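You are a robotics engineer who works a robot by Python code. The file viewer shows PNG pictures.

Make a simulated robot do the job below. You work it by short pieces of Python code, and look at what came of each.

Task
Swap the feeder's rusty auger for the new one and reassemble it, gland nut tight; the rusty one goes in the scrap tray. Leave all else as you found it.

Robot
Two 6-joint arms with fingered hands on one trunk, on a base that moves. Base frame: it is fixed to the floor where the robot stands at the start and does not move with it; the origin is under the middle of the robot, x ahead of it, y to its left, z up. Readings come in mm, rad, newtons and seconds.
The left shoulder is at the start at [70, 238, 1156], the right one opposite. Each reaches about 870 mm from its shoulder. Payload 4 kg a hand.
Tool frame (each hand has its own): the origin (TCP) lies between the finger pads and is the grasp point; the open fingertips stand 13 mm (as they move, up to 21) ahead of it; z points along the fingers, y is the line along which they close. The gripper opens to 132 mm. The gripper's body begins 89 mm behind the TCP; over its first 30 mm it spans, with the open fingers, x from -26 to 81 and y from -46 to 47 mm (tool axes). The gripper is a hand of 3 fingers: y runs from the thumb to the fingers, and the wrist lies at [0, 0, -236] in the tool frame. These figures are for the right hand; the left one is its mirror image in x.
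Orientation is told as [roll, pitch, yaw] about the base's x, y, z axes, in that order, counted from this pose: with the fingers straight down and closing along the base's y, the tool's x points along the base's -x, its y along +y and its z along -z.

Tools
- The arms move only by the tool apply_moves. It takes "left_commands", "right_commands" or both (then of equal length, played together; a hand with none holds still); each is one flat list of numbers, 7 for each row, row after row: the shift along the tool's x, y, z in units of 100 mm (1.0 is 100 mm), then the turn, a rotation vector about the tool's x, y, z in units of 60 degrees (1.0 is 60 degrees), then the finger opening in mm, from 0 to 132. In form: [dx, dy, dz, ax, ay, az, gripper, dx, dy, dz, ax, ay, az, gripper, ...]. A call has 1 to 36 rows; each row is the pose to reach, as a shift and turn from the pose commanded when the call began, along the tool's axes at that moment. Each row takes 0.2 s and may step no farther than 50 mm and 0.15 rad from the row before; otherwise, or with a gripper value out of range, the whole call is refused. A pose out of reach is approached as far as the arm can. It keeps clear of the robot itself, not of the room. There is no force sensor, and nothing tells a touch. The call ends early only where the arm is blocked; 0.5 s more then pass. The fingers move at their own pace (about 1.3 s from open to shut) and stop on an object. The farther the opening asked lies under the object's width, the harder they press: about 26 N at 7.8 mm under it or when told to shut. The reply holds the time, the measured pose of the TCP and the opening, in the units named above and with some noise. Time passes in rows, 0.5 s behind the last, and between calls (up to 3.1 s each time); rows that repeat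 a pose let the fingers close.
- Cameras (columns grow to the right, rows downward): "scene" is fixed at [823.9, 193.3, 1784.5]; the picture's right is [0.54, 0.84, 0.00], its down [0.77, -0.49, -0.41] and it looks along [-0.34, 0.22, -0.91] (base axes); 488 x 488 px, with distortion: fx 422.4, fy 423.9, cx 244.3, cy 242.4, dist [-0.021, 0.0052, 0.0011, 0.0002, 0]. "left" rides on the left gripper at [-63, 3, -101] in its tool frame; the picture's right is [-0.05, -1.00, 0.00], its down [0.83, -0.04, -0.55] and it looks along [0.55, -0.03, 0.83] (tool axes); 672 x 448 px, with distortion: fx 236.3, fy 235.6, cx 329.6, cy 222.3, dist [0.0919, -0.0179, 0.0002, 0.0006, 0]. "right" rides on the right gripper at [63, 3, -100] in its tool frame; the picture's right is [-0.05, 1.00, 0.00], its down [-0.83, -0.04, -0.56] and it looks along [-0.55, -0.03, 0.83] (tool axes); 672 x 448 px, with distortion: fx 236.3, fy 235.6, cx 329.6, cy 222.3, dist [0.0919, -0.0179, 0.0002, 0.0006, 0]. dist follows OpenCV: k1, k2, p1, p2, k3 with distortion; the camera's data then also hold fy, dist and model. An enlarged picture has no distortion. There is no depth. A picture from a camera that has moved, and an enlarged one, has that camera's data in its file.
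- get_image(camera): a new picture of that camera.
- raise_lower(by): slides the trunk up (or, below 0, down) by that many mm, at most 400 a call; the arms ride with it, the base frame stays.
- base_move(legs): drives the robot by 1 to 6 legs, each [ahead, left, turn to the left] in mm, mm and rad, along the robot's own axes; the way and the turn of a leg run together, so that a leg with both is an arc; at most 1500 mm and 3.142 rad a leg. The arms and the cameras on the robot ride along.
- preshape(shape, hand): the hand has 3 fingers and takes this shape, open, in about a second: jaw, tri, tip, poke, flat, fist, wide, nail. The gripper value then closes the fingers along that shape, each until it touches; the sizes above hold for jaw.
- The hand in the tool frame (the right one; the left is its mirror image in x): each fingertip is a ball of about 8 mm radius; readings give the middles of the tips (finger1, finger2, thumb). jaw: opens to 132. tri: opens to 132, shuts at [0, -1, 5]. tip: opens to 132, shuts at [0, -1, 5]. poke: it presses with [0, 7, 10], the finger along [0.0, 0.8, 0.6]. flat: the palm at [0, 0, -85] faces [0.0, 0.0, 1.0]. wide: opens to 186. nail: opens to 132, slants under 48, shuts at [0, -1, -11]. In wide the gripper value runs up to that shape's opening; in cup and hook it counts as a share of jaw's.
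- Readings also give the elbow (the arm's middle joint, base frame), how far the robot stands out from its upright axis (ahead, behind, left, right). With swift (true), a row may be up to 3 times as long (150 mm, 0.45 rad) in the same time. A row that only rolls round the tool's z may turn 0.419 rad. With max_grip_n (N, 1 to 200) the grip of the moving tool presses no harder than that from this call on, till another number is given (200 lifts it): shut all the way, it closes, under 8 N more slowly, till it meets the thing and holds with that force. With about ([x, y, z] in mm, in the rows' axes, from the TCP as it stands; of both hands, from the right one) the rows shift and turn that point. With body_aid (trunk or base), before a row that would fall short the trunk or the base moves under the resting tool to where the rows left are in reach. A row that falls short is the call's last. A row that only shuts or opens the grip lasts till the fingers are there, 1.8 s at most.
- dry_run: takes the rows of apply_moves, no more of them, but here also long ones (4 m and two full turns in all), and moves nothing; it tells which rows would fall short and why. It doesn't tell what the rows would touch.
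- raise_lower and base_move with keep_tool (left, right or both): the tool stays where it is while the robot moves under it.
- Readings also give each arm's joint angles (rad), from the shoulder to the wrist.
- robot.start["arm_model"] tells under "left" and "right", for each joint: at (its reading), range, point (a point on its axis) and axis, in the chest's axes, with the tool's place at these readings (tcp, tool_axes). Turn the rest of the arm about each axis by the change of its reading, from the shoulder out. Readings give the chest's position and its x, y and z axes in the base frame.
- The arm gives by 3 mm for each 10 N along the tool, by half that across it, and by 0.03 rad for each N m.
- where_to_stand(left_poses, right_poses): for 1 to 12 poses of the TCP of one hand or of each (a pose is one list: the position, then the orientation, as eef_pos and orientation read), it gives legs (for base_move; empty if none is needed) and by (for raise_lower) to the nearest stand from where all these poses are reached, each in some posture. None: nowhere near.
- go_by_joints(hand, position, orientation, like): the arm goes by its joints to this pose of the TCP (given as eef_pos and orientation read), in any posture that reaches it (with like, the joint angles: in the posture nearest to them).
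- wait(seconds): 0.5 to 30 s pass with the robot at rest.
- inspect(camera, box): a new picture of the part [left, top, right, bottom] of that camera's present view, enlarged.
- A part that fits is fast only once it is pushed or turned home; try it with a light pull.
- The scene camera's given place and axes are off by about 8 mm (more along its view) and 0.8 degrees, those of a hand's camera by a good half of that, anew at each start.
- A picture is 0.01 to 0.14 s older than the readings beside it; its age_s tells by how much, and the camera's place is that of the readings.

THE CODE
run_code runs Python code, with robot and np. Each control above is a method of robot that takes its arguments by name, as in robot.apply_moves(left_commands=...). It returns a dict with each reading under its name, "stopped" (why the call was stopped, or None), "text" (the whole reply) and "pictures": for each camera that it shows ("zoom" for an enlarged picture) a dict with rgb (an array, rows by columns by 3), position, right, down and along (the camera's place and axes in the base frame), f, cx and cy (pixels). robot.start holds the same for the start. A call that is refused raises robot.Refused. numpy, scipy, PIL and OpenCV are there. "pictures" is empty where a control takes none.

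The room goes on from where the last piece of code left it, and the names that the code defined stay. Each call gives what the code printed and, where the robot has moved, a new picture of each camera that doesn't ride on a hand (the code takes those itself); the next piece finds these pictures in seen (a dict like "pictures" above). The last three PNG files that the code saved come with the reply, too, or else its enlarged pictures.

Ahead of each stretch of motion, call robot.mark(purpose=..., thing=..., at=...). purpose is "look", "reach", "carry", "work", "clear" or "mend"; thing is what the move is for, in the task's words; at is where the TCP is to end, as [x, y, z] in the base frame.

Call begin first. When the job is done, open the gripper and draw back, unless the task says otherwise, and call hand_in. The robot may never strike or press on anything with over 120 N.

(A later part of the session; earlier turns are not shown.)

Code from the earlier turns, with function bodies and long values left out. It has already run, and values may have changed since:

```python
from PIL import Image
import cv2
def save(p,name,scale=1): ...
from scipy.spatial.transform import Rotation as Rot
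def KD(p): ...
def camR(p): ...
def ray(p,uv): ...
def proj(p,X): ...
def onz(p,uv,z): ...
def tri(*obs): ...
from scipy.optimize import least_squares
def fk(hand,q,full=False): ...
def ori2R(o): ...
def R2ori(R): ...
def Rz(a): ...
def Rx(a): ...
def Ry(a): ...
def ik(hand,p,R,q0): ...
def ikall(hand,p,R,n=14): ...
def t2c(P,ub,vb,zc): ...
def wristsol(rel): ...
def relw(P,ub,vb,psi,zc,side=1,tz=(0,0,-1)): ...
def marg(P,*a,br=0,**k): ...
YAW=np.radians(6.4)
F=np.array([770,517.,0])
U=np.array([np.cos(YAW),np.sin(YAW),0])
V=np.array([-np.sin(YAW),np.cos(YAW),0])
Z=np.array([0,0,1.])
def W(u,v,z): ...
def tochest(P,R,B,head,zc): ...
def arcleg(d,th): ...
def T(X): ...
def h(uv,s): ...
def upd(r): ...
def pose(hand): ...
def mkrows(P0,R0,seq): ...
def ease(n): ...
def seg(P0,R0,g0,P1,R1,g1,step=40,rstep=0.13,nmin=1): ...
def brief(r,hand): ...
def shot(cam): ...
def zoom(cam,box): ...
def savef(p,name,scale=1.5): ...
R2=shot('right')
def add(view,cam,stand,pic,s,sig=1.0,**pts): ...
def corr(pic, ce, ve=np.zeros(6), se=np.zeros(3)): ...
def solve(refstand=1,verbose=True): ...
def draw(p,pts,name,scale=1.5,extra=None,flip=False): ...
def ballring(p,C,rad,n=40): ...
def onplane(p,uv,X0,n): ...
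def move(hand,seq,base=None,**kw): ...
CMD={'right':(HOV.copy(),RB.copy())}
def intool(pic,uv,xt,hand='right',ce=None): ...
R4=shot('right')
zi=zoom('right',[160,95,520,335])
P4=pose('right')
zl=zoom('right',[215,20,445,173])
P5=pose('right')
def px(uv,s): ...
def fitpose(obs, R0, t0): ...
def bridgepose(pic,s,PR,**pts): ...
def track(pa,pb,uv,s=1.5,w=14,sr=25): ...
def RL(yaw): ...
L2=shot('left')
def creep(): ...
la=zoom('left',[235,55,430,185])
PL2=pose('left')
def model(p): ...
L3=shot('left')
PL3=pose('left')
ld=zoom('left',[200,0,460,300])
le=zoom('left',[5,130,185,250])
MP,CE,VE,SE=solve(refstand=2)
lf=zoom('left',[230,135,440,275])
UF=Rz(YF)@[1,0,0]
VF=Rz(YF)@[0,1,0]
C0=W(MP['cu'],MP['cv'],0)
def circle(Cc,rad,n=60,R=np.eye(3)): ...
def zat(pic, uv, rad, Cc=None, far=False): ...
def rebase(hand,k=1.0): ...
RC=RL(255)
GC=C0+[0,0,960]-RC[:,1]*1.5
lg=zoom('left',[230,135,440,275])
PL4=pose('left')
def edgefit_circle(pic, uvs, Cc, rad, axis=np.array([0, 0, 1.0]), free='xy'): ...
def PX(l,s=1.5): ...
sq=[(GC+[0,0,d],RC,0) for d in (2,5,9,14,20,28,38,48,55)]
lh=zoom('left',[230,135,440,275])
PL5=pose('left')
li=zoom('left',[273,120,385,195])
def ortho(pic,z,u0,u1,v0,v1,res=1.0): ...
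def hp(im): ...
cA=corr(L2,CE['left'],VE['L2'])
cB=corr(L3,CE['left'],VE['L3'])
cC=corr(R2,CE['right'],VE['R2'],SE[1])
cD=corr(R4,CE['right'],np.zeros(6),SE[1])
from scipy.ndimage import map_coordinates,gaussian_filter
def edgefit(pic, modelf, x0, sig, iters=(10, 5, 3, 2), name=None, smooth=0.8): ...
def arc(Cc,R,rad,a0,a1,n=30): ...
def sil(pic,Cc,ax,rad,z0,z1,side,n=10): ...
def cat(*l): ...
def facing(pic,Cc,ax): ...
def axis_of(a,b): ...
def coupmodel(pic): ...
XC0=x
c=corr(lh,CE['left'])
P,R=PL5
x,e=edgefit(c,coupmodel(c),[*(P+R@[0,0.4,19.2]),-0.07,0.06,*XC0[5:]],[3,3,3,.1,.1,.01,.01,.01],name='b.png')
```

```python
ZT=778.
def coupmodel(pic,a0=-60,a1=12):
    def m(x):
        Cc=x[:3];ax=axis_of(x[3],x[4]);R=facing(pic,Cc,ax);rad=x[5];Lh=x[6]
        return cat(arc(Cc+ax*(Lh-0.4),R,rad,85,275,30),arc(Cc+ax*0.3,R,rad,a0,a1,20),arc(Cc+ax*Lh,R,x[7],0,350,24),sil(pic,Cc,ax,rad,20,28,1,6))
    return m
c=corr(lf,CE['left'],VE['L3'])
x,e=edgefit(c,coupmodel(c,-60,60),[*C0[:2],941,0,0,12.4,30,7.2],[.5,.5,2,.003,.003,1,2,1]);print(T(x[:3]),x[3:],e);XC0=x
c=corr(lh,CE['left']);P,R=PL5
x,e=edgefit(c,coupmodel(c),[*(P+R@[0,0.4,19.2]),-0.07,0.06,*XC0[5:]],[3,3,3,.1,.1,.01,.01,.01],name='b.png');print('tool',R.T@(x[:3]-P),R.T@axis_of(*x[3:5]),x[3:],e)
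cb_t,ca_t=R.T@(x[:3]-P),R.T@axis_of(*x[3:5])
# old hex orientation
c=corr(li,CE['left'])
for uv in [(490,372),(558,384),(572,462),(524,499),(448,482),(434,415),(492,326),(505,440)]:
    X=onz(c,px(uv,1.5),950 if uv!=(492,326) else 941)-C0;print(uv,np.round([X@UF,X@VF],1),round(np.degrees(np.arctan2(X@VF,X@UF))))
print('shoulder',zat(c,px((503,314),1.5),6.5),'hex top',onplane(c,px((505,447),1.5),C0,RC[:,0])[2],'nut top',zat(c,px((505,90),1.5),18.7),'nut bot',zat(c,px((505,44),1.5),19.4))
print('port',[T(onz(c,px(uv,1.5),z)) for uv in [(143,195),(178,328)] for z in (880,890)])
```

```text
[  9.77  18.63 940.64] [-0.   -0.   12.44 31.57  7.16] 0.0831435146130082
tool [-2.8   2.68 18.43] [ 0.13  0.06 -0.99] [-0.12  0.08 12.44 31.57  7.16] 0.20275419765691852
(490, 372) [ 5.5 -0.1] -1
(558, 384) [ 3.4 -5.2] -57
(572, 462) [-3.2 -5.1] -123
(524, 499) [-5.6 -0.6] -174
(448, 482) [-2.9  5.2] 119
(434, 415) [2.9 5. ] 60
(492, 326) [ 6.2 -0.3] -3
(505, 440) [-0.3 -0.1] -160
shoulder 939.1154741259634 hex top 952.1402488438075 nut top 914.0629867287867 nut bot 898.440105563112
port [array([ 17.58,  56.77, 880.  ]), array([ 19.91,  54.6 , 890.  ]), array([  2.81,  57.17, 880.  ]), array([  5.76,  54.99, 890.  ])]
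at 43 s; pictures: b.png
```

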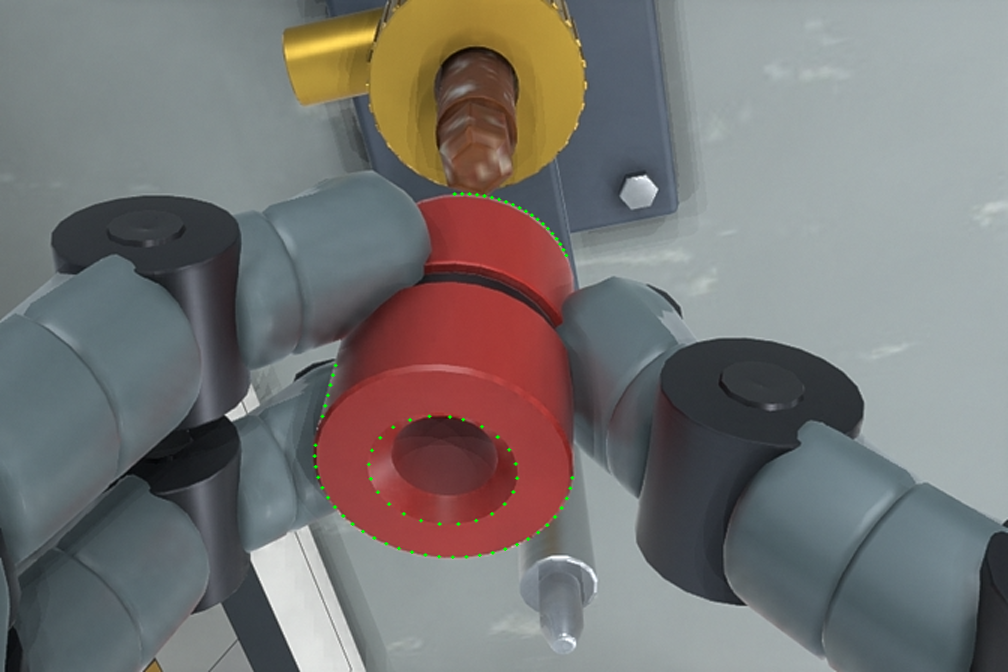

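```python
def align(a,b):
    a=a/np.linalg.norm(a);b=b/np.linalg.norm(b);v=np.cross(a,b);s=np.linalg.norm(v)
    return np.eye(3) if s<1e-9 else Rot.from_rotvec(v/s*np.arctan2(s,a@b)).as_matrix()
from scipy.interpolate import PchipInterpolator
from scipy.spatial.transform import Slerp
def smoothpath(pts,rad=40,ds=1.0):
    # polyline with rounded corners -> dense points
    pts=[np.array(p,float) for p in pts];out=[pts[0]]
    for i in range(1,len(pts)-1):
        a,b,c_=pts[i-1],pts[i],pts[i+1];r_=rad[i-1] if hasattr(rad,'__len__') else rad
        la_=np.linalg.norm(b-a)*(1 if i==1 else .5);lc_=np.linalg.norm(c_-b)*(1 if i==len(pts)-2 else .5)
        p0=b+(a-b)/np.linalg.norm(a-b)*min(r_,la_);p2=b+(c_-b)/np.linalg.norm(c_-b)*min(r_,lc_)
        for t in np.linspace(0,1,25): out.append((1-t)**2*p0+2*t*(1-t)*b+t*t*p2)
    out.append(pts[-1]);out=np.array(out);s=np.r_[0,np.cumsum(np.linalg.norm(np.diff(out,axis=0),axis=1))]
    k=np.r_[True,np.diff(s)>1e-9];return out[k],s[k]
def flow(pts,R0,R1,g0,g1,vmax=36,v0=10,v1=5,acc=9,rad=40,rwin=(0,1),gwin=(0,1),rstep=0.14):
    X,s=smoothpath(pts,rad);Ltot=s[-1];rv=Rot.from_matrix(R0.T@R1).as_rotvec();ang=np.linalg.norm(rv)
    fr=lambda u,w: (lambda t:0.4*t+0.6*t*t*(3-2*t))(np.clip((u/Ltot-w[0])/(w[1]-w[0]),0,1))
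    ss=[0.]
    while ss[-1]<Ltot-1e-6:
        u=ss[-1];v=min(vmax,np.sqrt(v0*v0+2*acc*u),np.sqrt(v1*v1+acc*max(Ltot-u-v1,0)*1.1))
        while ang*(fr(u+v,rwin)-fr(u,rwin))>rstep: v*=0.95
        ss.append(u+v)
    ss=np.array(ss[1:])*Ltot/ss[-1]
    return [(np.array([np.interp(u,s,X[:,k]) for k in range(3)]),R0@Rot.from_rotvec(rv*fr(u,rwin)).as_matrix(),g0+(g1-g0)*fr(u,gwin)) for u in ss]
PKC=W(60,-105,ZT)
Rp=align(RC@ca_t,Z)@RC
Pp=PKC+[0,0,0.3]-Rp@cb_t
P0,R0_=CMD['left']
sq=flow([P0,np.r_[Pp[:2],P0[2]]+[0,0,-15],Pp],R0_,Rp,0,0,rad=90,v1=3,rwin=(0,0.8))
print(len(sq),[T(p).round().tolist() for p,_,_ in sq])
print(robot.dry_run(left_commands=mkrows(P0,R0_,sq))['text'])
```

```text
13 [[13.0, 8.0, 1014.0], [19.0, -7.0, 1012.0], [28.0, -30.0, 1009.0], [39.0, -58.0, 1001.0], [50.0, -86.0, 982.0], [56.0, -103.0, 951.0], [59.0, -109.0, 916.0], [59.0, -109.0, 882.0], [59.0, -109.0, 853.0], [59.0, -109.0, 830.0], [59.0, -109.0, 813.0], [59.0, -109.0, 801.0], [59.0, -109.0, 797.0]]
every row is in reach
left fingertips at the last pose, as now bent (base frame): [[855.0, 429.0, 791.0], [831.0, 435.0, 794.0], [839.0, 403.0, 792.0]]
at 43 s; pictures: scene
```

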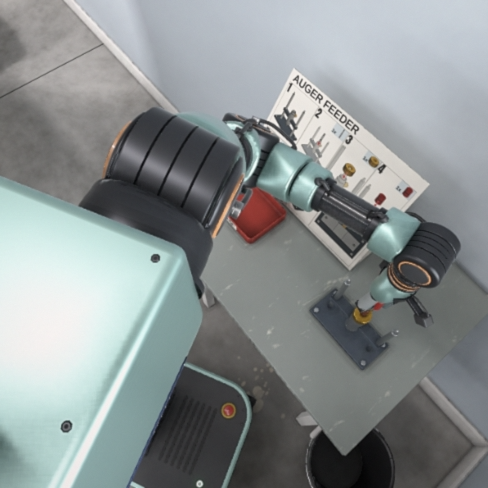

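```python
robot.mark(purpose='carry',thing='coupling, onto the table',at=list(Pp))
r=move('left',sq)
lj=zoom('left',[230,135,440,275]);PL6=pose('left')
c=corr(lj,CE['left']);P,R=PL6
x,e=edgefit(c,coupmodel(c),[*(P+R@cb_t),0,0,*XC0[5:]],[3,3,3,.1,.1,.01,.01,.01],name='b.png');print(T(x[:3]),'tool',R.T@(x[:3]-P),R.T@axis_of(*x[3:5]),x[3:],e)
save(shot('left'),'a.png',1.5)
```

```text
t 46.2 stopped None | left T [  60.28 -108.5   796.8 ] ori [ 3.72  7.22 -8.02] gap 14.7 q [-0.122, -0.051, 0.0, 1.375, -0.192, -1.299, 0.86] zc 1480.0
   left joints allow a turn about the tool's z of [3.84, -2.094]
  err [1.66 0.31 0.07] [ 0.05 -0.11  0.01] tips [[-11.7, 12.4, 4.1], [12.0, 14.5, 5.6], [0.8, -14.1, 2.3]]
[  58.61 -104.66  777.54] tool [ 0.14  2.03 19.6 ] [ 0.12  0.06 -0.99] [ 0.01 -0.01 12.44 31.57  7.16] 0.24241373232793034
at 46 s; pictures: scene, b.png, a.png
```

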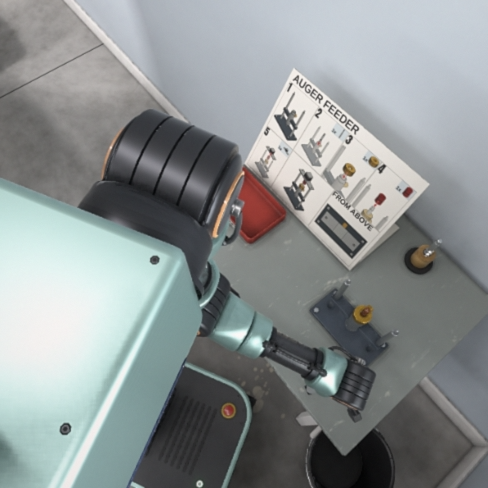

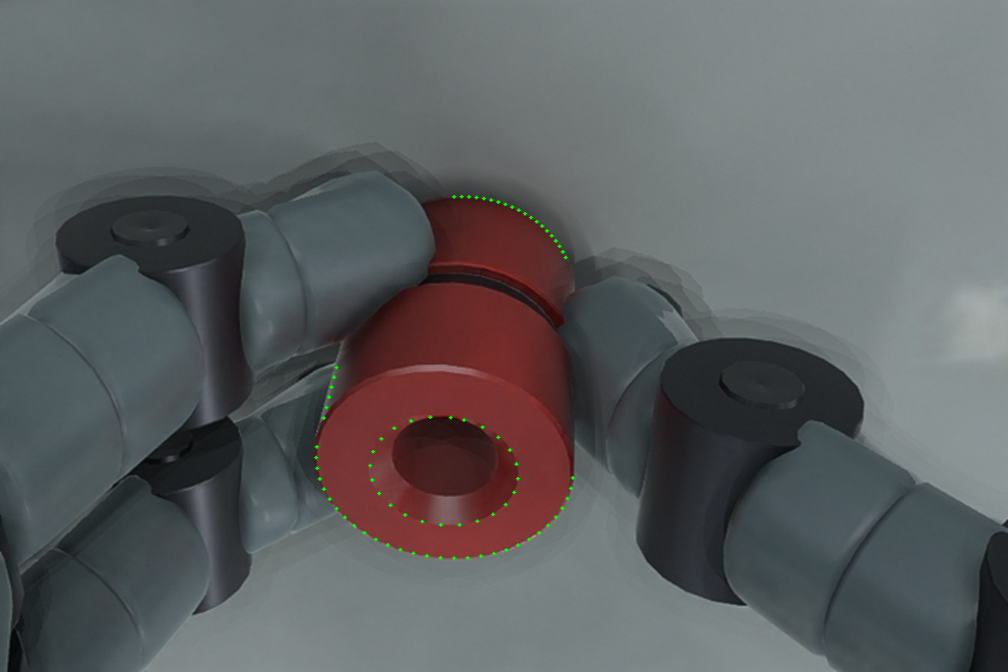

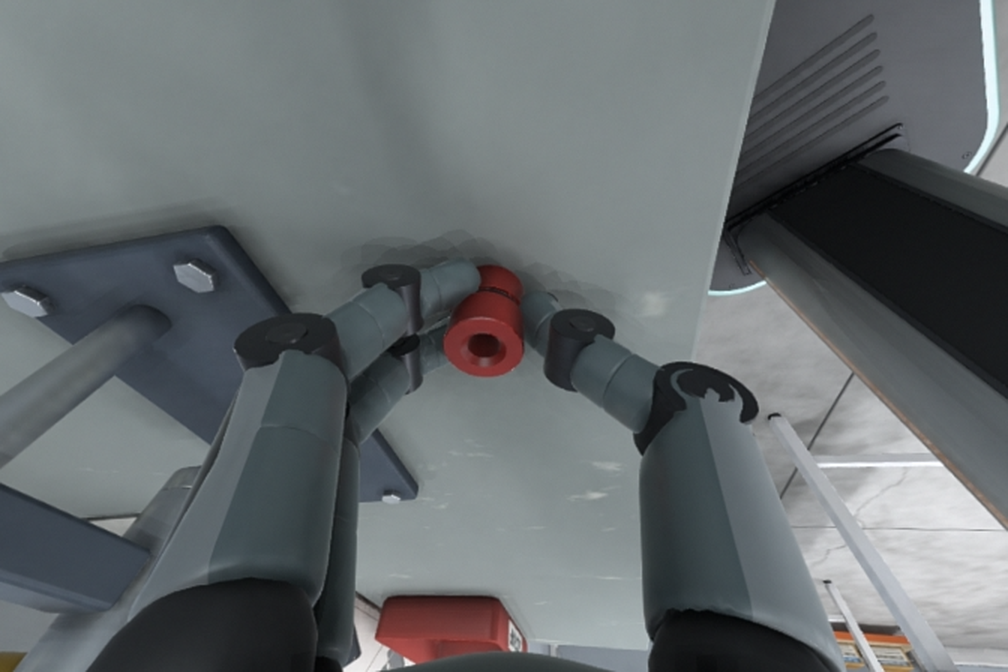

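```python
for n,pic,(P,R) in [('la',la,PL2),('ld',ld,PL3),('lg',lg,PL4),('lh',lh,PL5),('lj',lj,PL6),('zi',zi,P4),('zl',zl,P5)]:
    print(n,R.T@(pic['position']-P),(R.T@camR(pic).T).round(4).T.ravel()[3:]*100,pic['age_s'])
P,R=PL6;print(R.T@(shot('left')['position']-P))
```

```text
la [ -62.35    3.94 -101.62] [ 83.12  -4.33 -55.44  55.36  -2.91  83.23] 0.043
ld [ -63.21    3.58 -100.3 ] [ 83.07  -4.43 -55.5   55.44  -2.48  83.18] 0.037
lg [-61.92   2.35 -99.25] [ 83.2   -4.42 -55.3   55.22  -2.87  83.32] 0.047
lh [ -63.9     4.95 -100.54] [ 83.25  -4.38 -55.23  55.15  -3.02  83.37] 0.04
lj [-61.87   3.86 -99.52] [ 83.08  -4.35 -55.49  55.42  -2.68  83.19] 0.032
zi [  61.01    4.27 -100.  ] [-83.14  -4.13 -55.41 -55.33  -2.93  83.25] 0.035
zl [  62.31    3.45 -101.28] [-83.03  -4.17 -55.57 -55.5   -2.88  83.14] 0.045
[-61.87   3.86 -99.52]
at 46 s; pictures: none, as the robot has not moved
```

```python
def orth(d,a):
    a=np.array(a)/np.linalg.norm(a);d=np.array(d)-a*(a@d);d/=np.linalg.norm(d);return np.c_[np.cross(d,a),d,a]
MT={'left':(np.array([-62.8,3.4,-100.6]),orth([.8315,-.0438,-.5539],[.5532,-.028,.8326])),'right':(np.array([62.6,3.4,-100.4]),orth([-.831,-.042,-.555],[-.554,-.029,.832]))}
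def toolof(pic,hand):
    t,Rm=MT[hand];R=camR(pic).T@Rm.T;return np.array(pic['position'])-R@t,R
P,R=toolof(lj,'left');print('in hand',R.T@(x[:3]-P));PKC=x[:3].copy()
rebase('left',0.6)
P0,R0_=CMD['left']
robot.mark(purpose='clear',thing='coupling',at=list(P0+[0,0,50]))
r=move('left',[(P0,R0_,30),(P0,R0_,44)])
A=C0+[0,0,985]
robot.mark(purpose='reach',thing='gland nut',at=list(C0+[0,0,911]))
sq=flow([P0,np.r_[P0[:2],1010],A+[0,0,25],A],R0_,RL(218),44,52,rad=[90,25],v1=8,rwin=(0.15,0.97),gwin=(0,0.3))
print([T(p).round().tolist() for p,_,_ in sq])
r=move('left',sq)
L7=shot('left');save(L7,'a.png',1.5)
lk=zoom('left',[255,105,405,205]);save(lk,'b.png',1.5);_=creep()
```

```text
in hand [-0.94  1.42 18.6 ]
t 48.4 stopped None | left T [  60.14 -107.98  796.6 ] ori [ 3.72  7.22 -8.02] gap 44.1 q [-0.12, -0.049, 0.0, 1.372, -0.188, -1.299, 0.859] zc 1480.0
   left joints allow a turn about the tool's z of [3.84, -2.094]
  err [ 0.46  0.62 -0.17] [ 0.02 -0.05  0.  ] tips [[-12.5, 29.7, 5.3], [12.1, 30.6, 5.4], [-0.3, -30.8, 4.5]]
[[60.0, -109.0, 807.0], [60.0, -109.0, 823.0], [60.0, -109.0, 847.0], [60.0, -109.0, 878.0], [60.0, -109.0, 913.0], [59.0, -107.0, 948.0], [55.0, -96.0, 982.0], [45.0, -72.0, 1005.0], [34.0, -43.0, 1010.0], [24.0, -18.0, 1010.0], [16.0, 2.0, 1009.0], [11.0, 14.0, 1002.0], [10.0, 18.0, 993.0], [10.0, 19.0, 985.0]]
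t 51.9 stopped None | left T [  8.98  19.02 986.6 ] ori [  0.11   0.11 -44.98] gap 50.8 q [-0.22, 0.658, 0.0, 1.927, 0.637, -1.632, 0.382] zc 1479.9
   left joints allow a turn about the tool's z of [3.316, -2.618]
  err [-0.75  0.24  1.6 ] [ 0.16 -0.    0.3 ] tips [[-11.8, 34.1, 5.0], [11.4, 33.7, 4.9], [0.3, -35.1, 4.2]]
bridge [[-0.0, -0.8], [0.4, -0.0], [-0.6, -0.0], [-0.3, 0.4], [-1.3, 0.6]] 34.4
at 52 s; pictures: scene, a.png, b.png
```

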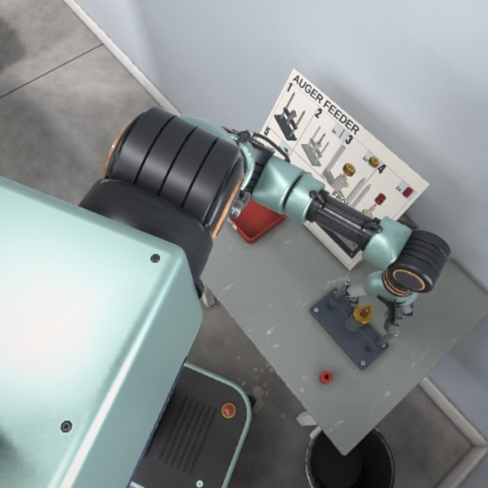

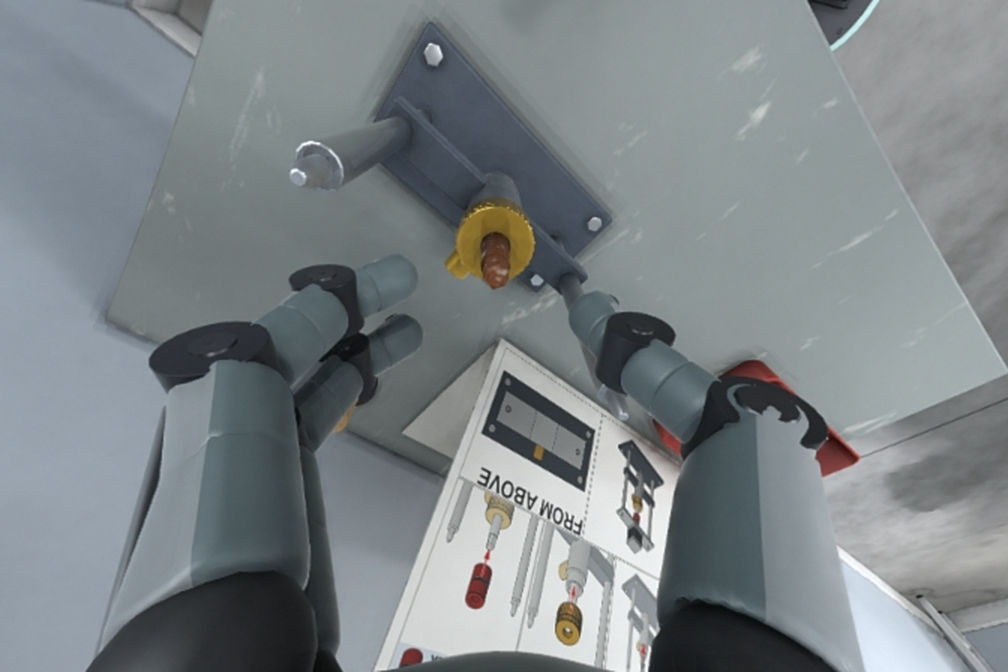

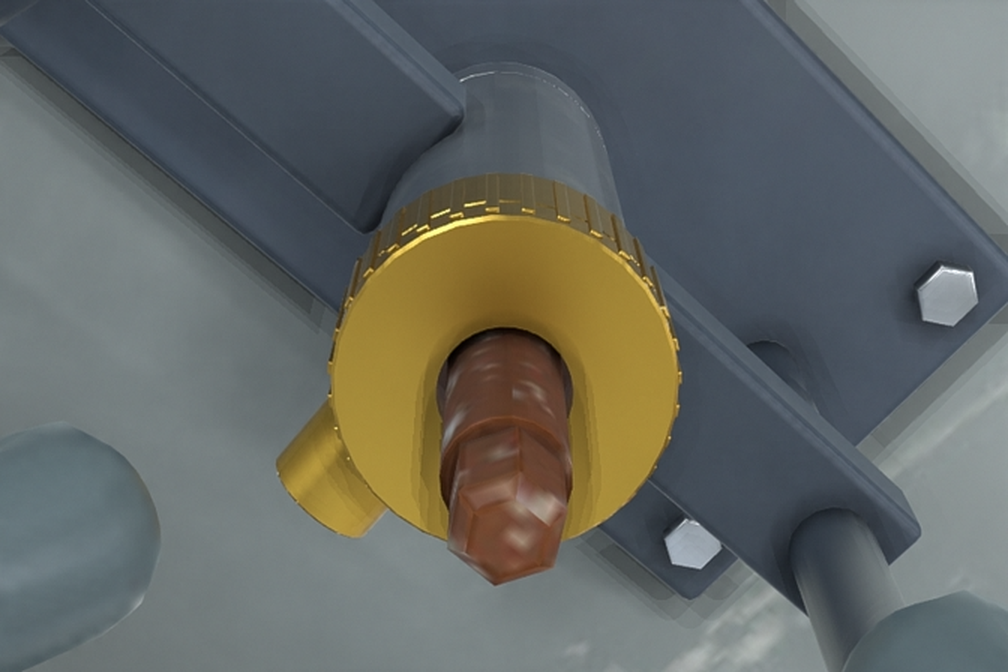

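```python
ll=zoom('left',[180,10,450,190]);save(ll,'c.png',1.5)
def nutmodel(pic,top=((-40,150),(210,320)),bot=(-45,45)):
    def m(x):
        Cc=x[:3];ax=axis_of(x[3],x[4]);R=facing(pic,Cc,ax)   # Cc: centre of top face
        l=[arc(Cc-ax*0.5,R,x[5],95,150,12),arc(Cc-ax*0.5,R,x[5],210,265,12),arc(Cc,R,x[7],-70,70,14),arc(Cc-ax*x[6],R,x[5]+0.2,*bot,16),arc(Cc,R,x[5]-0.7,-50,50,16)]
        return cat(*l)
    return m
for pic,c in [('lk',corr(lk,CE['left'])),('li',corr(li,CE['left'])),('zl',corr(zl,CE['right'],VE['R5'],SE[1]))]:
    x,e=edgefit(c,nutmodel(c),[*C0[:2],915,0,0,19,16,7.3],[.7,.7,5,.002,.002,1,3,1],iters=(6,4,3,2),name='a.png' if pic=='lk' else 'b.png');print(pic,T(x[:3]),x[3:],e)
```

```text
lk [  9.03  17.9  914.6 ] [ 0.   -0.   19.35 13.67  7.03] 0.3591927601806519
li [  9.72  18.69 913.88] [ 0.   -0.   19.58 13.48  7.2 ] 0.26691137914825347
zl [  9.66  18.76 917.32] [ 0.   -0.   19.05 16.76  7.38] 0.0592034762295819
at 52 s; pictures: c.png, a.png, b.png
```

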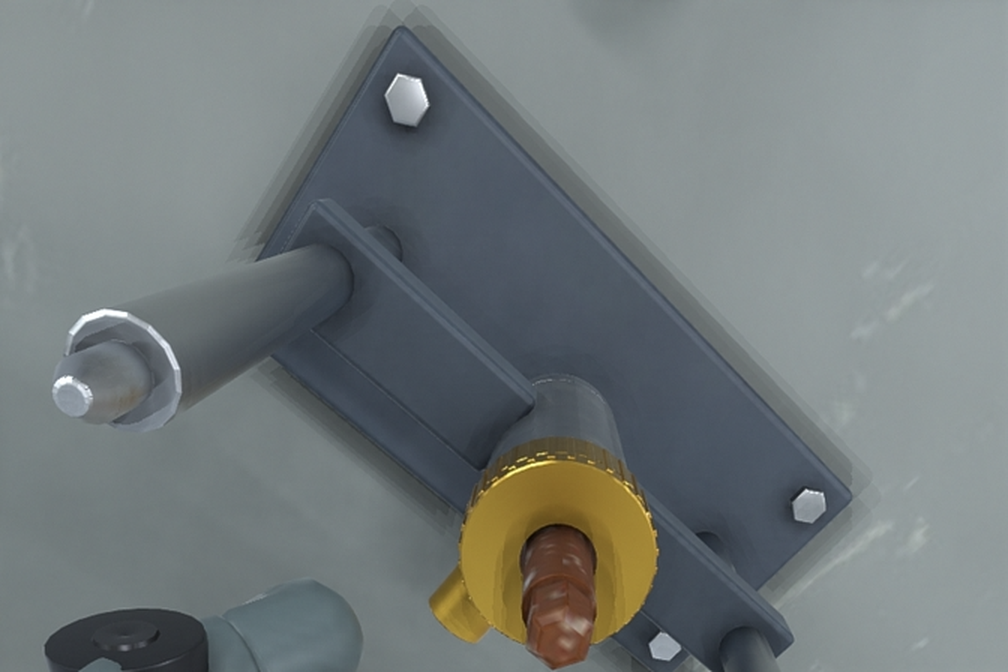

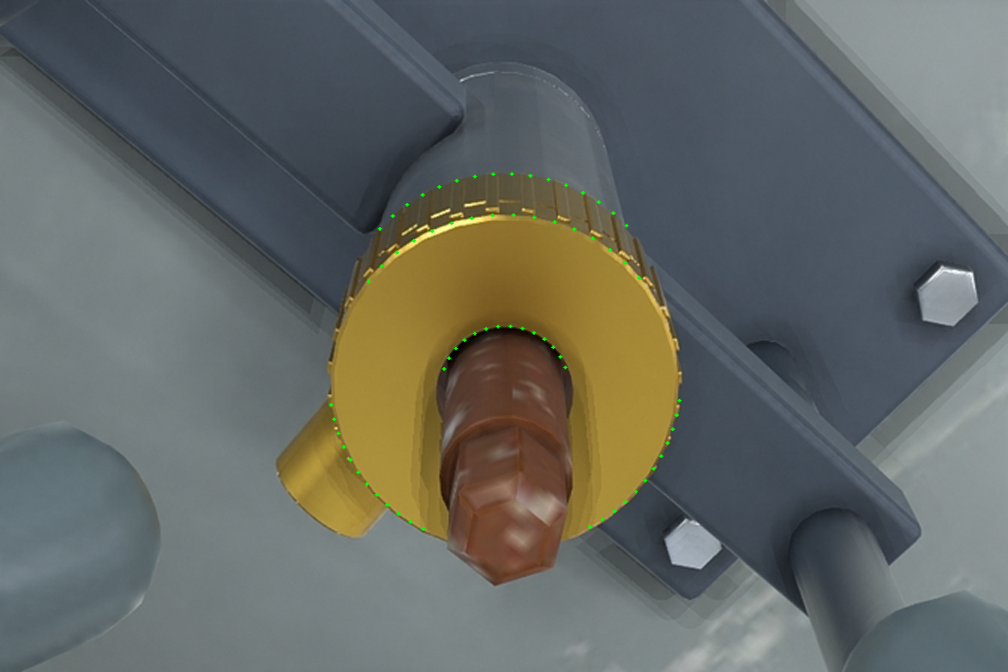

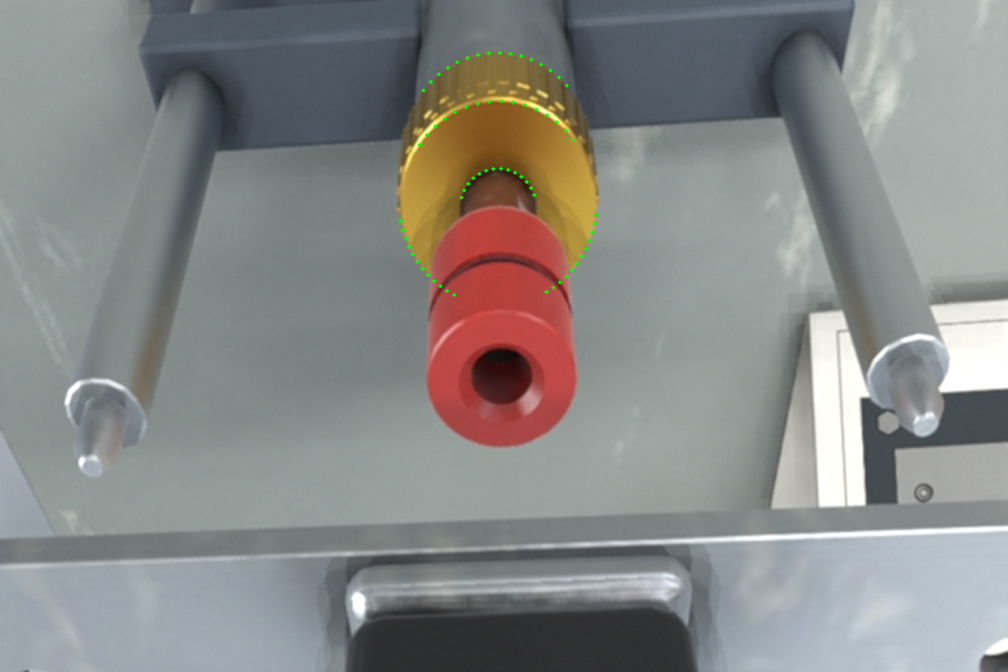

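```python
add('L7','left',2,ll,1.5,pinR=(71,398),bFR=(407,101),bFL=(809,506))
add('L7','left',2,lk,1.5,1.5,bFL=(947,295),bBL=(692,545))
add('L3','left',2,le,1.5,2.5,newtop=(213,511),standtop=(542,316))
MP,CE,VE,SE=solve(refstand=2)
YF=YAW+MP['yaw'];UF=Rz(YF)@[1,0,0];VF=Rz(YF)@[0,1,0];C0=W(MP['cu'],MP['cv'],0)
Pv,Rv=toolof(corr(ll,np.zeros(6),VE['L7']),'left');print('vis',T(Pv),'read',T(pose('left')[0]),'cmd',T(CMD['left'][0]),np.degrees(Rot.from_matrix(Rv@CMD['left'][1].T).as_rotvec()))
```

```text
cu=9.680(0.75) cv=18.577(0.76) yaw=0.006(0.00) zb=792.050(2.37) bx=80.112(0.25) by=33.073(0.15) px=65.962(0.20) zpin=987.925(2.17) zpl=980.567(2.17) hl=77.864(0.22) hw=20.652(0.11) th=5.179(0.26) nu=-0.683(1.47) nv=284.066(1.28) nz=911.176(2.39) sz=835.799(2.52) zco=970.295(2.24)
left [-0.57  0.15 -0.91] [-0.26  0.28  0.31] sd [0.79 1.33 1.93] [0.08 0.16 0.23]
right [-2.32 -3.45 -6.63] [ 0.07 -0.14 -0.49] sd [2.54 1.88 2.44] [0.09 0.15 0.14]
scene [  1.1   -3.63 -11.87] [-0.13  0.6  -0.36] sd [2.31 2.49 3.16] [0.12 0.16 0.25]
stand 0 [ 1.13 -3.12] 0.1193025335382373
stand 1 [1.62 0.03] -0.028267410047810394
view L2 [-0.27 -0.15 -0.41] [-0.01 -0.06 -0.  ]
view L3 [-0.14 -0.22 -0.2 ] [-0.1   0.01  0.05]
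view L7 [0.39 0.41 0.71] [ 0.03  0.02 -0.05]
view R0 [ 0.01 -0.03 -0.05] [-0.02 -0.01 -0.  ]
view R1 [0.33 0.2  0.24] [-0.01 -0.04 -0.03]
view R2 [ 0.03  0.07 -0.31] [0.   0.01 0.02]
view R3 [-0.22 -0.49  0.18] [-0.    0.01  0.02]
view R5 [-0.11  0.19 -0.13] [ 0.01 -0.    0.02]
view S [-0.  0.  0.] [ 0. -0. -0.]
rms 0.5370002325881386 []
vis [  9.25  19.56 984.55] read [  8.98  19.02 986.6 ] cmd [  9.69  18.69 985.  ] [0.17 0.01 0.33]
at 52 s; pictures: none, as the robot has not moved
```

```python
CMD['left']=(CMD['left'][0]+0.7*(0.7*Pv+0.3*pose('left')[0]-CMD['left'][0]),Rz(np.radians(0.3))@CMD['left'][1])
def NP(yaw,z,off=1.0): R=RL(yaw);return C0+[0,0,z]-R[:,1]*off,R
GN,RN=NP(217,914)
robot.mark(purpose='reach',thing='gland nut',at=list(GN))
sq=flow([CMD['left'][0],GN],CMD['left'][1],RN,52,48,vmax=22,v1=4)+[(GN,RN,0),(GN,RN,0)]
r=move('left',sq)
save(shot('left'),'a.png',1.5)
NB=[245,150,425,270]
n0=zoom('left',NB);save(n0,'b.png',1.5)
```

```text
t 54.9 stopped None | left T [  8.66  18.85 914.1 ] ori [  0.34  -0.11 -46.12] gap 30.3 q [-0.204, 0.503, 0.0, 1.724, 0.49, -1.496, 0.22] zc 1479.9
   left joints allow a turn about the tool's z of [3.142, -2.793]
  err [-0.33  0.85  0.1 ] [ 0.16 -0.33  0.15] tips [[-12.5, 22.6, 4.7], [12.1, 22.8, 4.8], [-0.2, -24.3, 3.9]]
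at 55 s; pictures: scene, a.png, b.png
```

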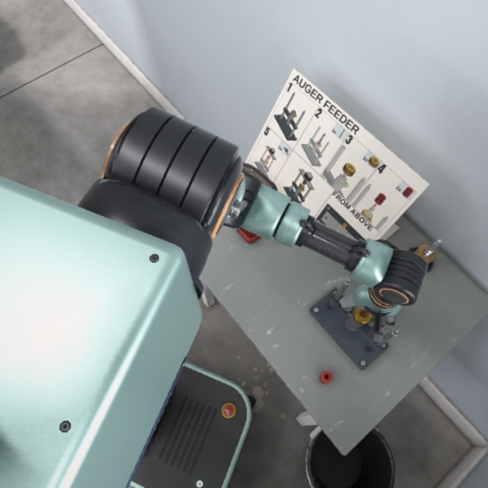

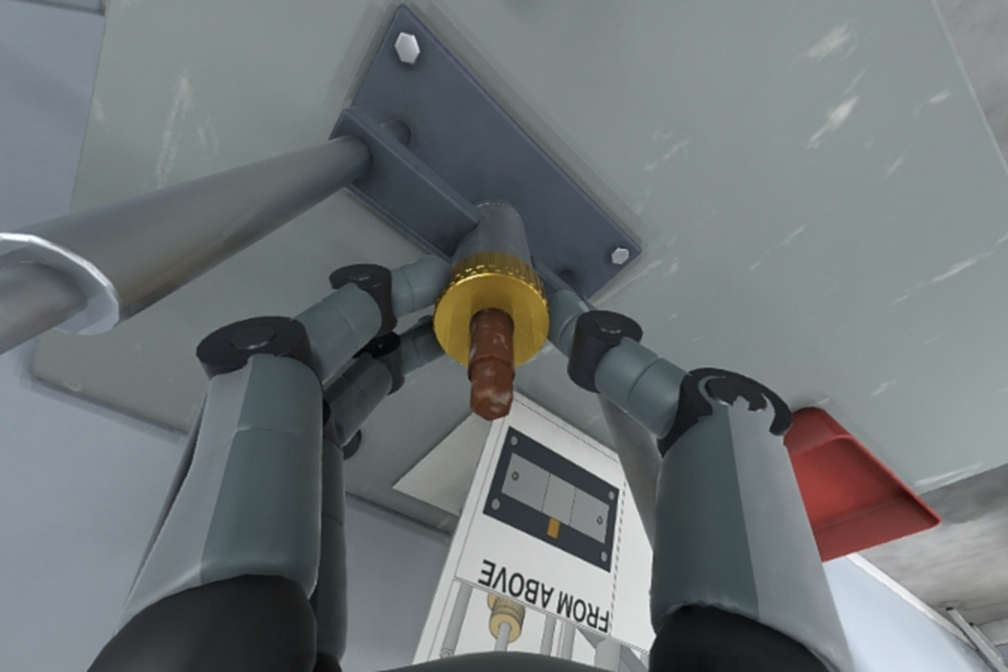

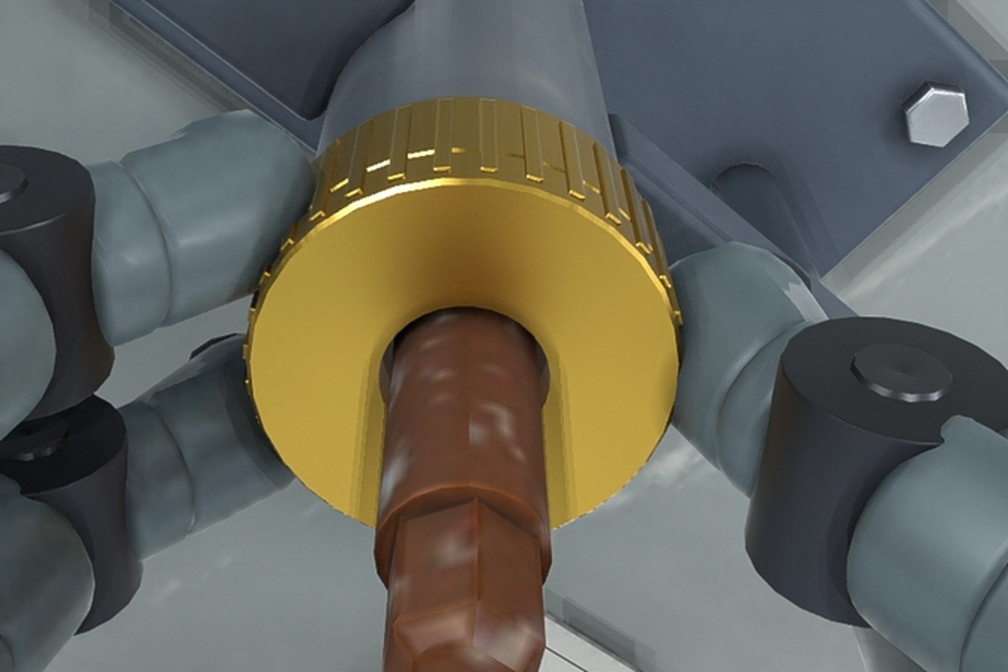

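```python
def turn(y0,y1,z0,z1,g,n=None,off=1.0,per=8.3):
    n=n or int(np.ceil(abs(y1-y0)/per))+1
    s=np.cumsum(np.r_[0.5,np.ones(n-2),0.5]);s/=s[-1]
    return [(*NP(y0+(y1-y0)*t,z0+(z1-z0)*t,off),g) for t in s]
robot.mark(purpose='work',thing='gland nut, unscrew',at=list(NP(323,915)[0]))
r=move('left',turn(217,323,914,915,0))
save(shot('left'),'a.png',1.5)
n1=zoom('left',NB);save(n1,'b.png',1.5)
```

```text
t 58.2 stopped None | left T [ 10.26  18.77 913.3 ] ori [-0.06 -0.23 59.64] gap 29.6 q [-0.201, 0.497, 0.0, 1.726, 0.485, -1.503, 2.066] zc 1480.0
   left joints allow a turn about the tool's z of [5.061, -0.873]
  err [-0.31  0.76 -1.7 ] [ 0.17 -0.17 -0.08] tips [[-12.1, 20.9, 5.4], [12.1, 22.8, 4.8], [0.0, -23.9, 4.4]]
at 58 s; pictures: scene, a.png, b.png
```

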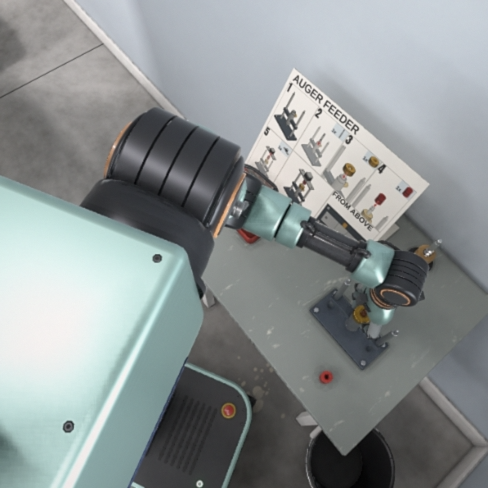

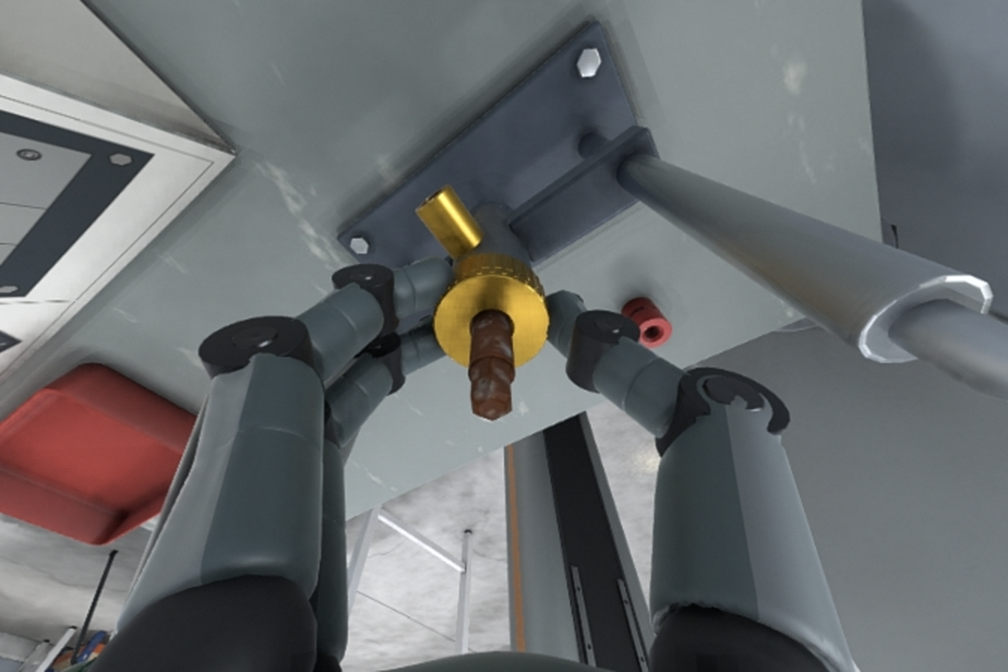

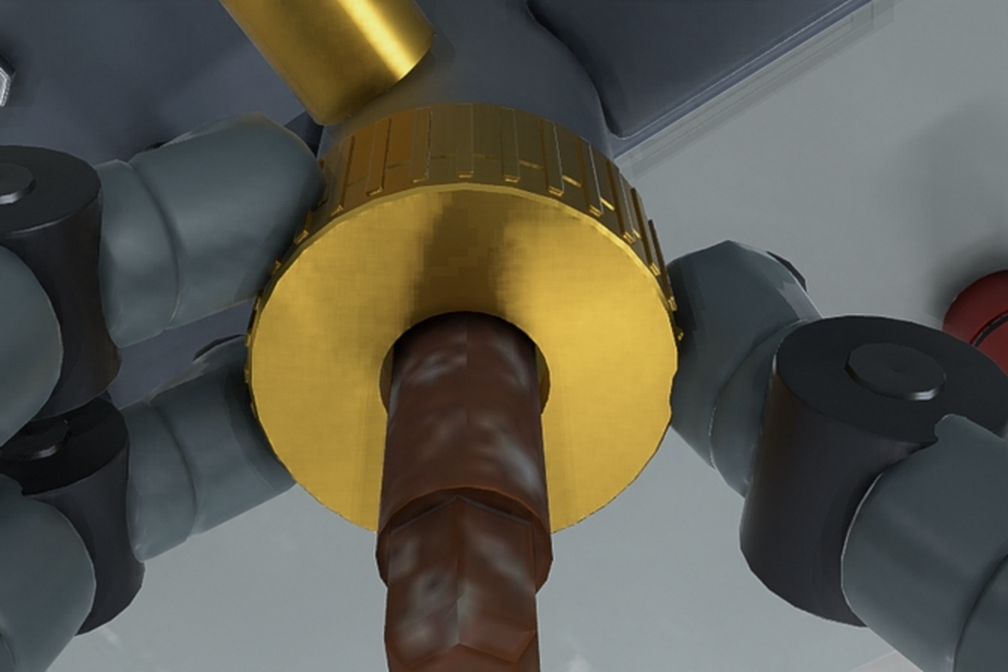

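```python
def roll(y0,y1,z,g,n):
    s=np.cumsum(np.r_[0.6,np.ones(n-2),0.6]);s/=s[-1]
    return [(*NP(y0+(y1-y0)*t,z,0),g) for t in s]
def cycle(ya,yb,z,dz,nf=8):
    # hand stands at yb, gripping: open, roll back to ya, grip, roll to yb
    P0,R0_=CMD['left']
    return [(P0,R0_,44),(*NP(yb,z,0),44)]+roll(yb,ya,z,44,6)+[(*NP(ya,z,0),0),(*NP(ya,z+dz,0),0)]+roll(ya,yb,z+dz,0,nf)
robot.mark(purpose='work',thing='gland nut, unscrew',at=list(NP(323,916)[0]))
sq=cycle(217,323,914.5,1.0)+[(*NP(323,917,0),0)]
r=move('left',sq)
n2=zoom('left',NB);save(n2,'b.png',1.5)
```

```text
t 64.4 stopped None | left T [  9.2   18.29 914.3 ] ori [ 0.11  0.06 59.53] gap 29.6 q [-0.197, 0.501, 0.0, 1.724, 0.489, -1.506, 2.066] zc 1480.8
   left joints allow a turn about the tool's z of [5.061, -0.873]
  err [-0.45 -0.34 -2.7 ] [ 0.01  0.13 -0.2 ] tips [[-12.1, 20.9, 5.4], [11.8, 21.8, 4.3], [-0.5, -24.1, 4.1]]
at 64 s; pictures: scene, b.png
```

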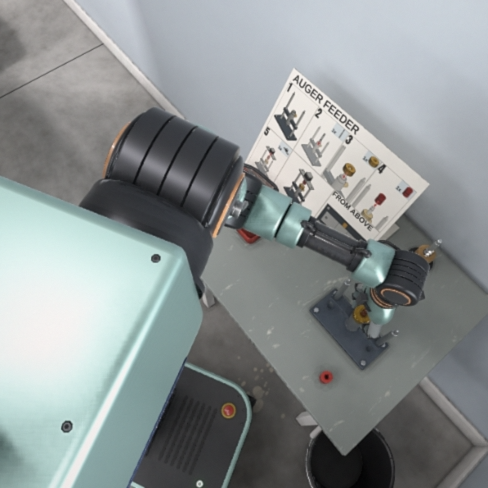

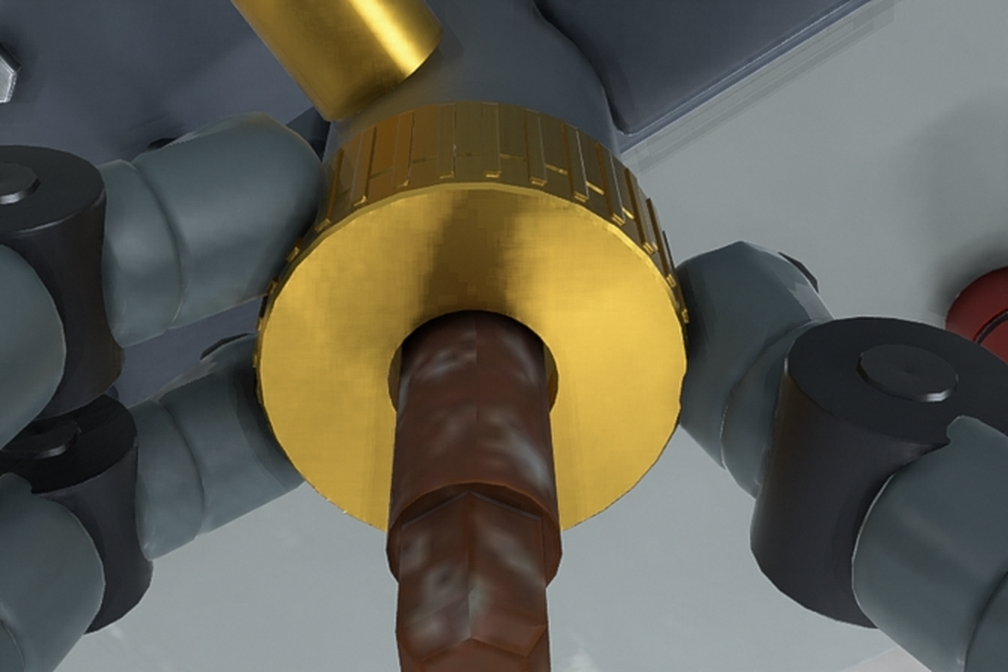

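```python
def nutrise(pic,ref):
    a=track(ref,pic,(473,310),w=26,sr=14);b=track(ref,pic,(473,540),w=40,sr=40);c_=track(ref,pic,(400,70),w=30,sr=25)
    return round(1.5*(a[0][1]-b[0][1]),1),round(1.5*(a[0][1]-c_[0][1]),1),np.round([a[1],b[1],c_[1]],2).tolist(),(1.5*a[0]).round(1).tolist()
print(nutrise(n1,n2))
NS=2;prev=0;hist=[]
for k in range(3):
    z=914.5+0.6*(NS-1)
    robot.mark(purpose='work',thing='gland nut, unscrew',at=list(NP(323,z+2.6)[0]))
    r=move('left',cycle(217,323,z,1.2,nf=7)+[(*NP(323,z+2.8,0),0)]);NS+=1
    nk=zoom('left',NB);m=nutrise(nk,n2);print('stroke',NS,m);hist.append(nk)
    if m[0]-prev>9 or min(m[2])<0.7: break
    prev=m[0]
save(nk,'b.png',1.5);_=creep()
```

```text
(np.float64(-3.4), np.float64(-1.9), [0.99, 1.0, 1.0], [-7.8, 1.4])
t 70.1 stopped None | left T [  9.23  18.59 916.7 ] ori [ 0.11  0.06 59.82] gap 28.4 q [-0.201, 0.504, 0.0, 1.73, 0.492, -1.508, 2.073] zc 1479.4
   left joints allow a turn about the tool's z of [5.061, -0.873]
  err [-0.45 -0.04 -1.2 ] [0.01 0.13 0.09] tips [[-12.1, 20.9, 5.4], [11.8, 21.8, 4.3], [-0.5, -24.1, 4.1]]
stroke 3 (np.float64(5.4), np.float64(-0.1), [0.99, 0.99, 1.0], [-0.5, -7.1])
t 75.6 stopped None | left T [  9.28  18.18 914.9 ] ori [ 0.23 -0.06 59.76] gap 29.9 q [-0.202, 0.501, 0.0, 1.73, 0.485, -1.506, 2.072] zc 1479.9
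   left joints allow a turn about the tool's z of [5.061, -0.873]
  err [-0.35 -0.44 -3.6 ] [0.16 0.17 0.03] tips [[-12.7, 21.6, 4.8], [11.8, 21.8, 4.3], [-0.2, -23.2, 3.3]]
stroke 4 (np.float64(7.6), np.float64(2.5), [0.97, 0.99, 1.0], [0.4, -7.0])
t 81.0 stopped None | left T [  8.47  18.97 917.4 ] ori [ 0.11  0.11 59.64] gap 29.8 q [-0.199, 0.506, 0.0, 1.731, 0.494, -1.511, 2.072] zc 1480.8
   left joints allow a turn about the tool's z of [5.061, -0.873]
  err [-1.25  0.26 -1.7 ] [-0.04  0.16 -0.08] tips [[-12.2, 19.8, 5.0], [11.6, 19.9, 5.5], [-0.7, -25.4, 3.2]]
stroke 5 (np.float64(12.3), np.float64(2.9), [0.97, 0.99, 1.0], [8.9, -1.3])
bridge [[0.3, -1.1], [0.6, -1.3], [0.1, -0.3], [0.2, -0.7], [-0.4, 0.7]] 34.3
at 81 s; pictures: scene, b.png
```

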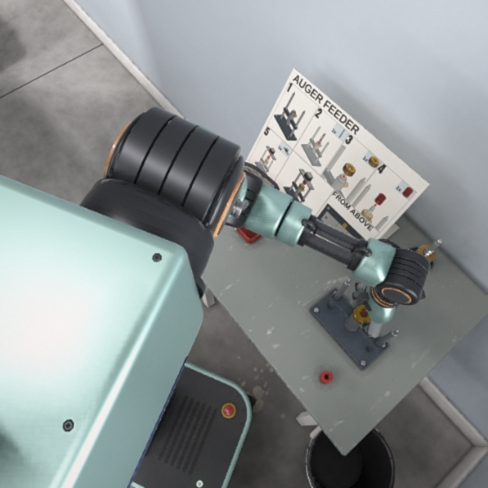

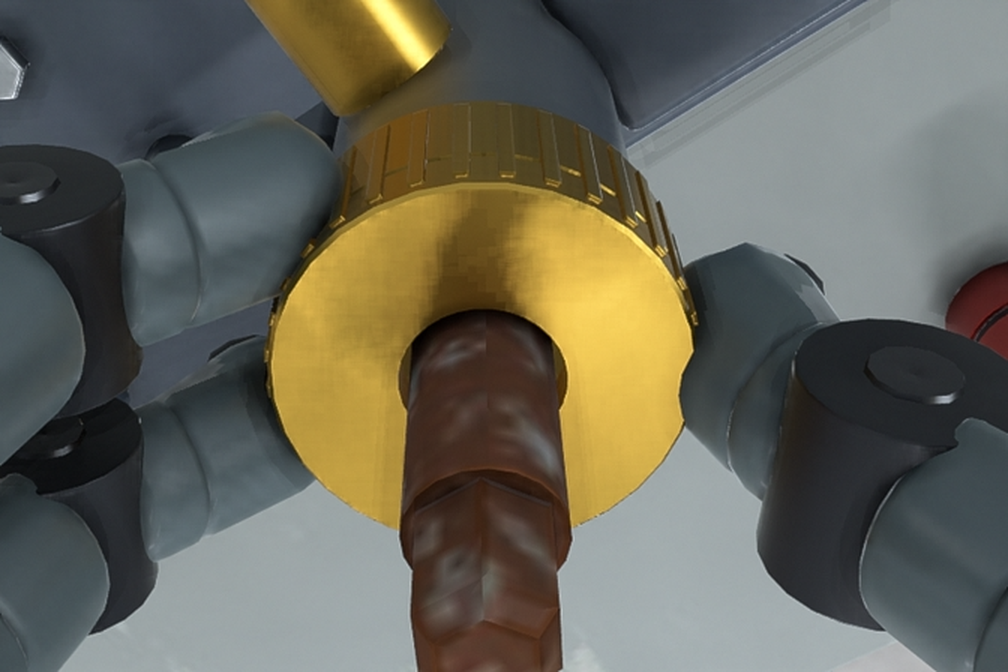

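```python
prev=m[0]
for k in range(3):
    z=914.5+0.6*(NS-1)
    robot.mark(purpose='work',thing='gland nut, unscrew',at=list(NP(323,z+2.6)[0]))
    r=move('left',cycle(217,323,z,1.2,nf=7)+[(*NP(323,z+3.2,0),0)]);NS+=1
    nk=zoom('left',NB);m=nutrise(nk,n2);print('stroke',NS,m);hist.append(nk)
    if m[0]-prev>8.5 or min(m[2])<0.7: break
    prev=m[0]
save(nk,'b.png',1.5);_=creep()
```

```text
t 86.6 stopped None | left T [  9.01  17.51 916.8 ] ori [ 0.    0.23 59.47] gap 28.8 q [-0.201, 0.504, 0.0, 1.733, 0.492, -1.513, 2.07] zc 1480.7
   left joints allow a turn about the tool's z of [5.061, -0.873]
  err [-0.55 -1.14 -3.3 ] [-0.2   0.12 -0.26] tips [[-12.1, 22.5, 4.8], [11.8, 21.8, 4.3], [0.3, -23.8, 3.3]]
stroke 6 (np.float64(15.5), np.float64(5.5), [0.96, 0.98, 1.0], [-1.8, -6.3])
t 92.6 stopped None | left T [  9.95  18.71 918.2 ] ori [ 0.11  0.11 59.64] gap 29.9 q [-0.202, 0.508, 0.0, 1.738, 0.497, -1.515, 2.077] zc 1479.2
   left joints allow a turn about the tool's z of [5.061, -0.873]
  err [ 0.25  0.16 -2.5 ] [-0.04  0.16 -0.08] tips [[-11.9, 20.6, 5.1], [11.8, 21.8, 4.3], [0.3, -23.8, 3.3]]
stroke 7 (np.float64(21.8), np.float64(3.8), [0.95, 0.97, 1.0], [-0.5, -13.1])
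t 98.4 stopped None | left T [  9.2   19.19 919.4 ] ori [ 0.23 -0.06 59.42] gap 30.2 q [-0.202, 0.508, 0.0, 1.74, 0.492, -1.515, 2.073] zc 1479.2
   left joints allow a turn about the tool's z of [5.061, -0.873]
  err [-0.55  0.56 -1.9 ] [ 0.17  0.17 -0.31] tips [[-11.7, 19.9, 5.0], [11.8, 21.8, 4.3], [0.3, -24.1, 2.9]]
stroke 8 (np.float64(25.6), np.float64(4.9), [0.96, 0.96, 1.0], [5.2, -5.0])
bridge [[0.2, -1.0], [1.5, -1.1], [-0.1, -0.3], [0.2, -0.3], [0.4, 0.0]] 34.4
at 98 s; pictures: scene, b.png
```

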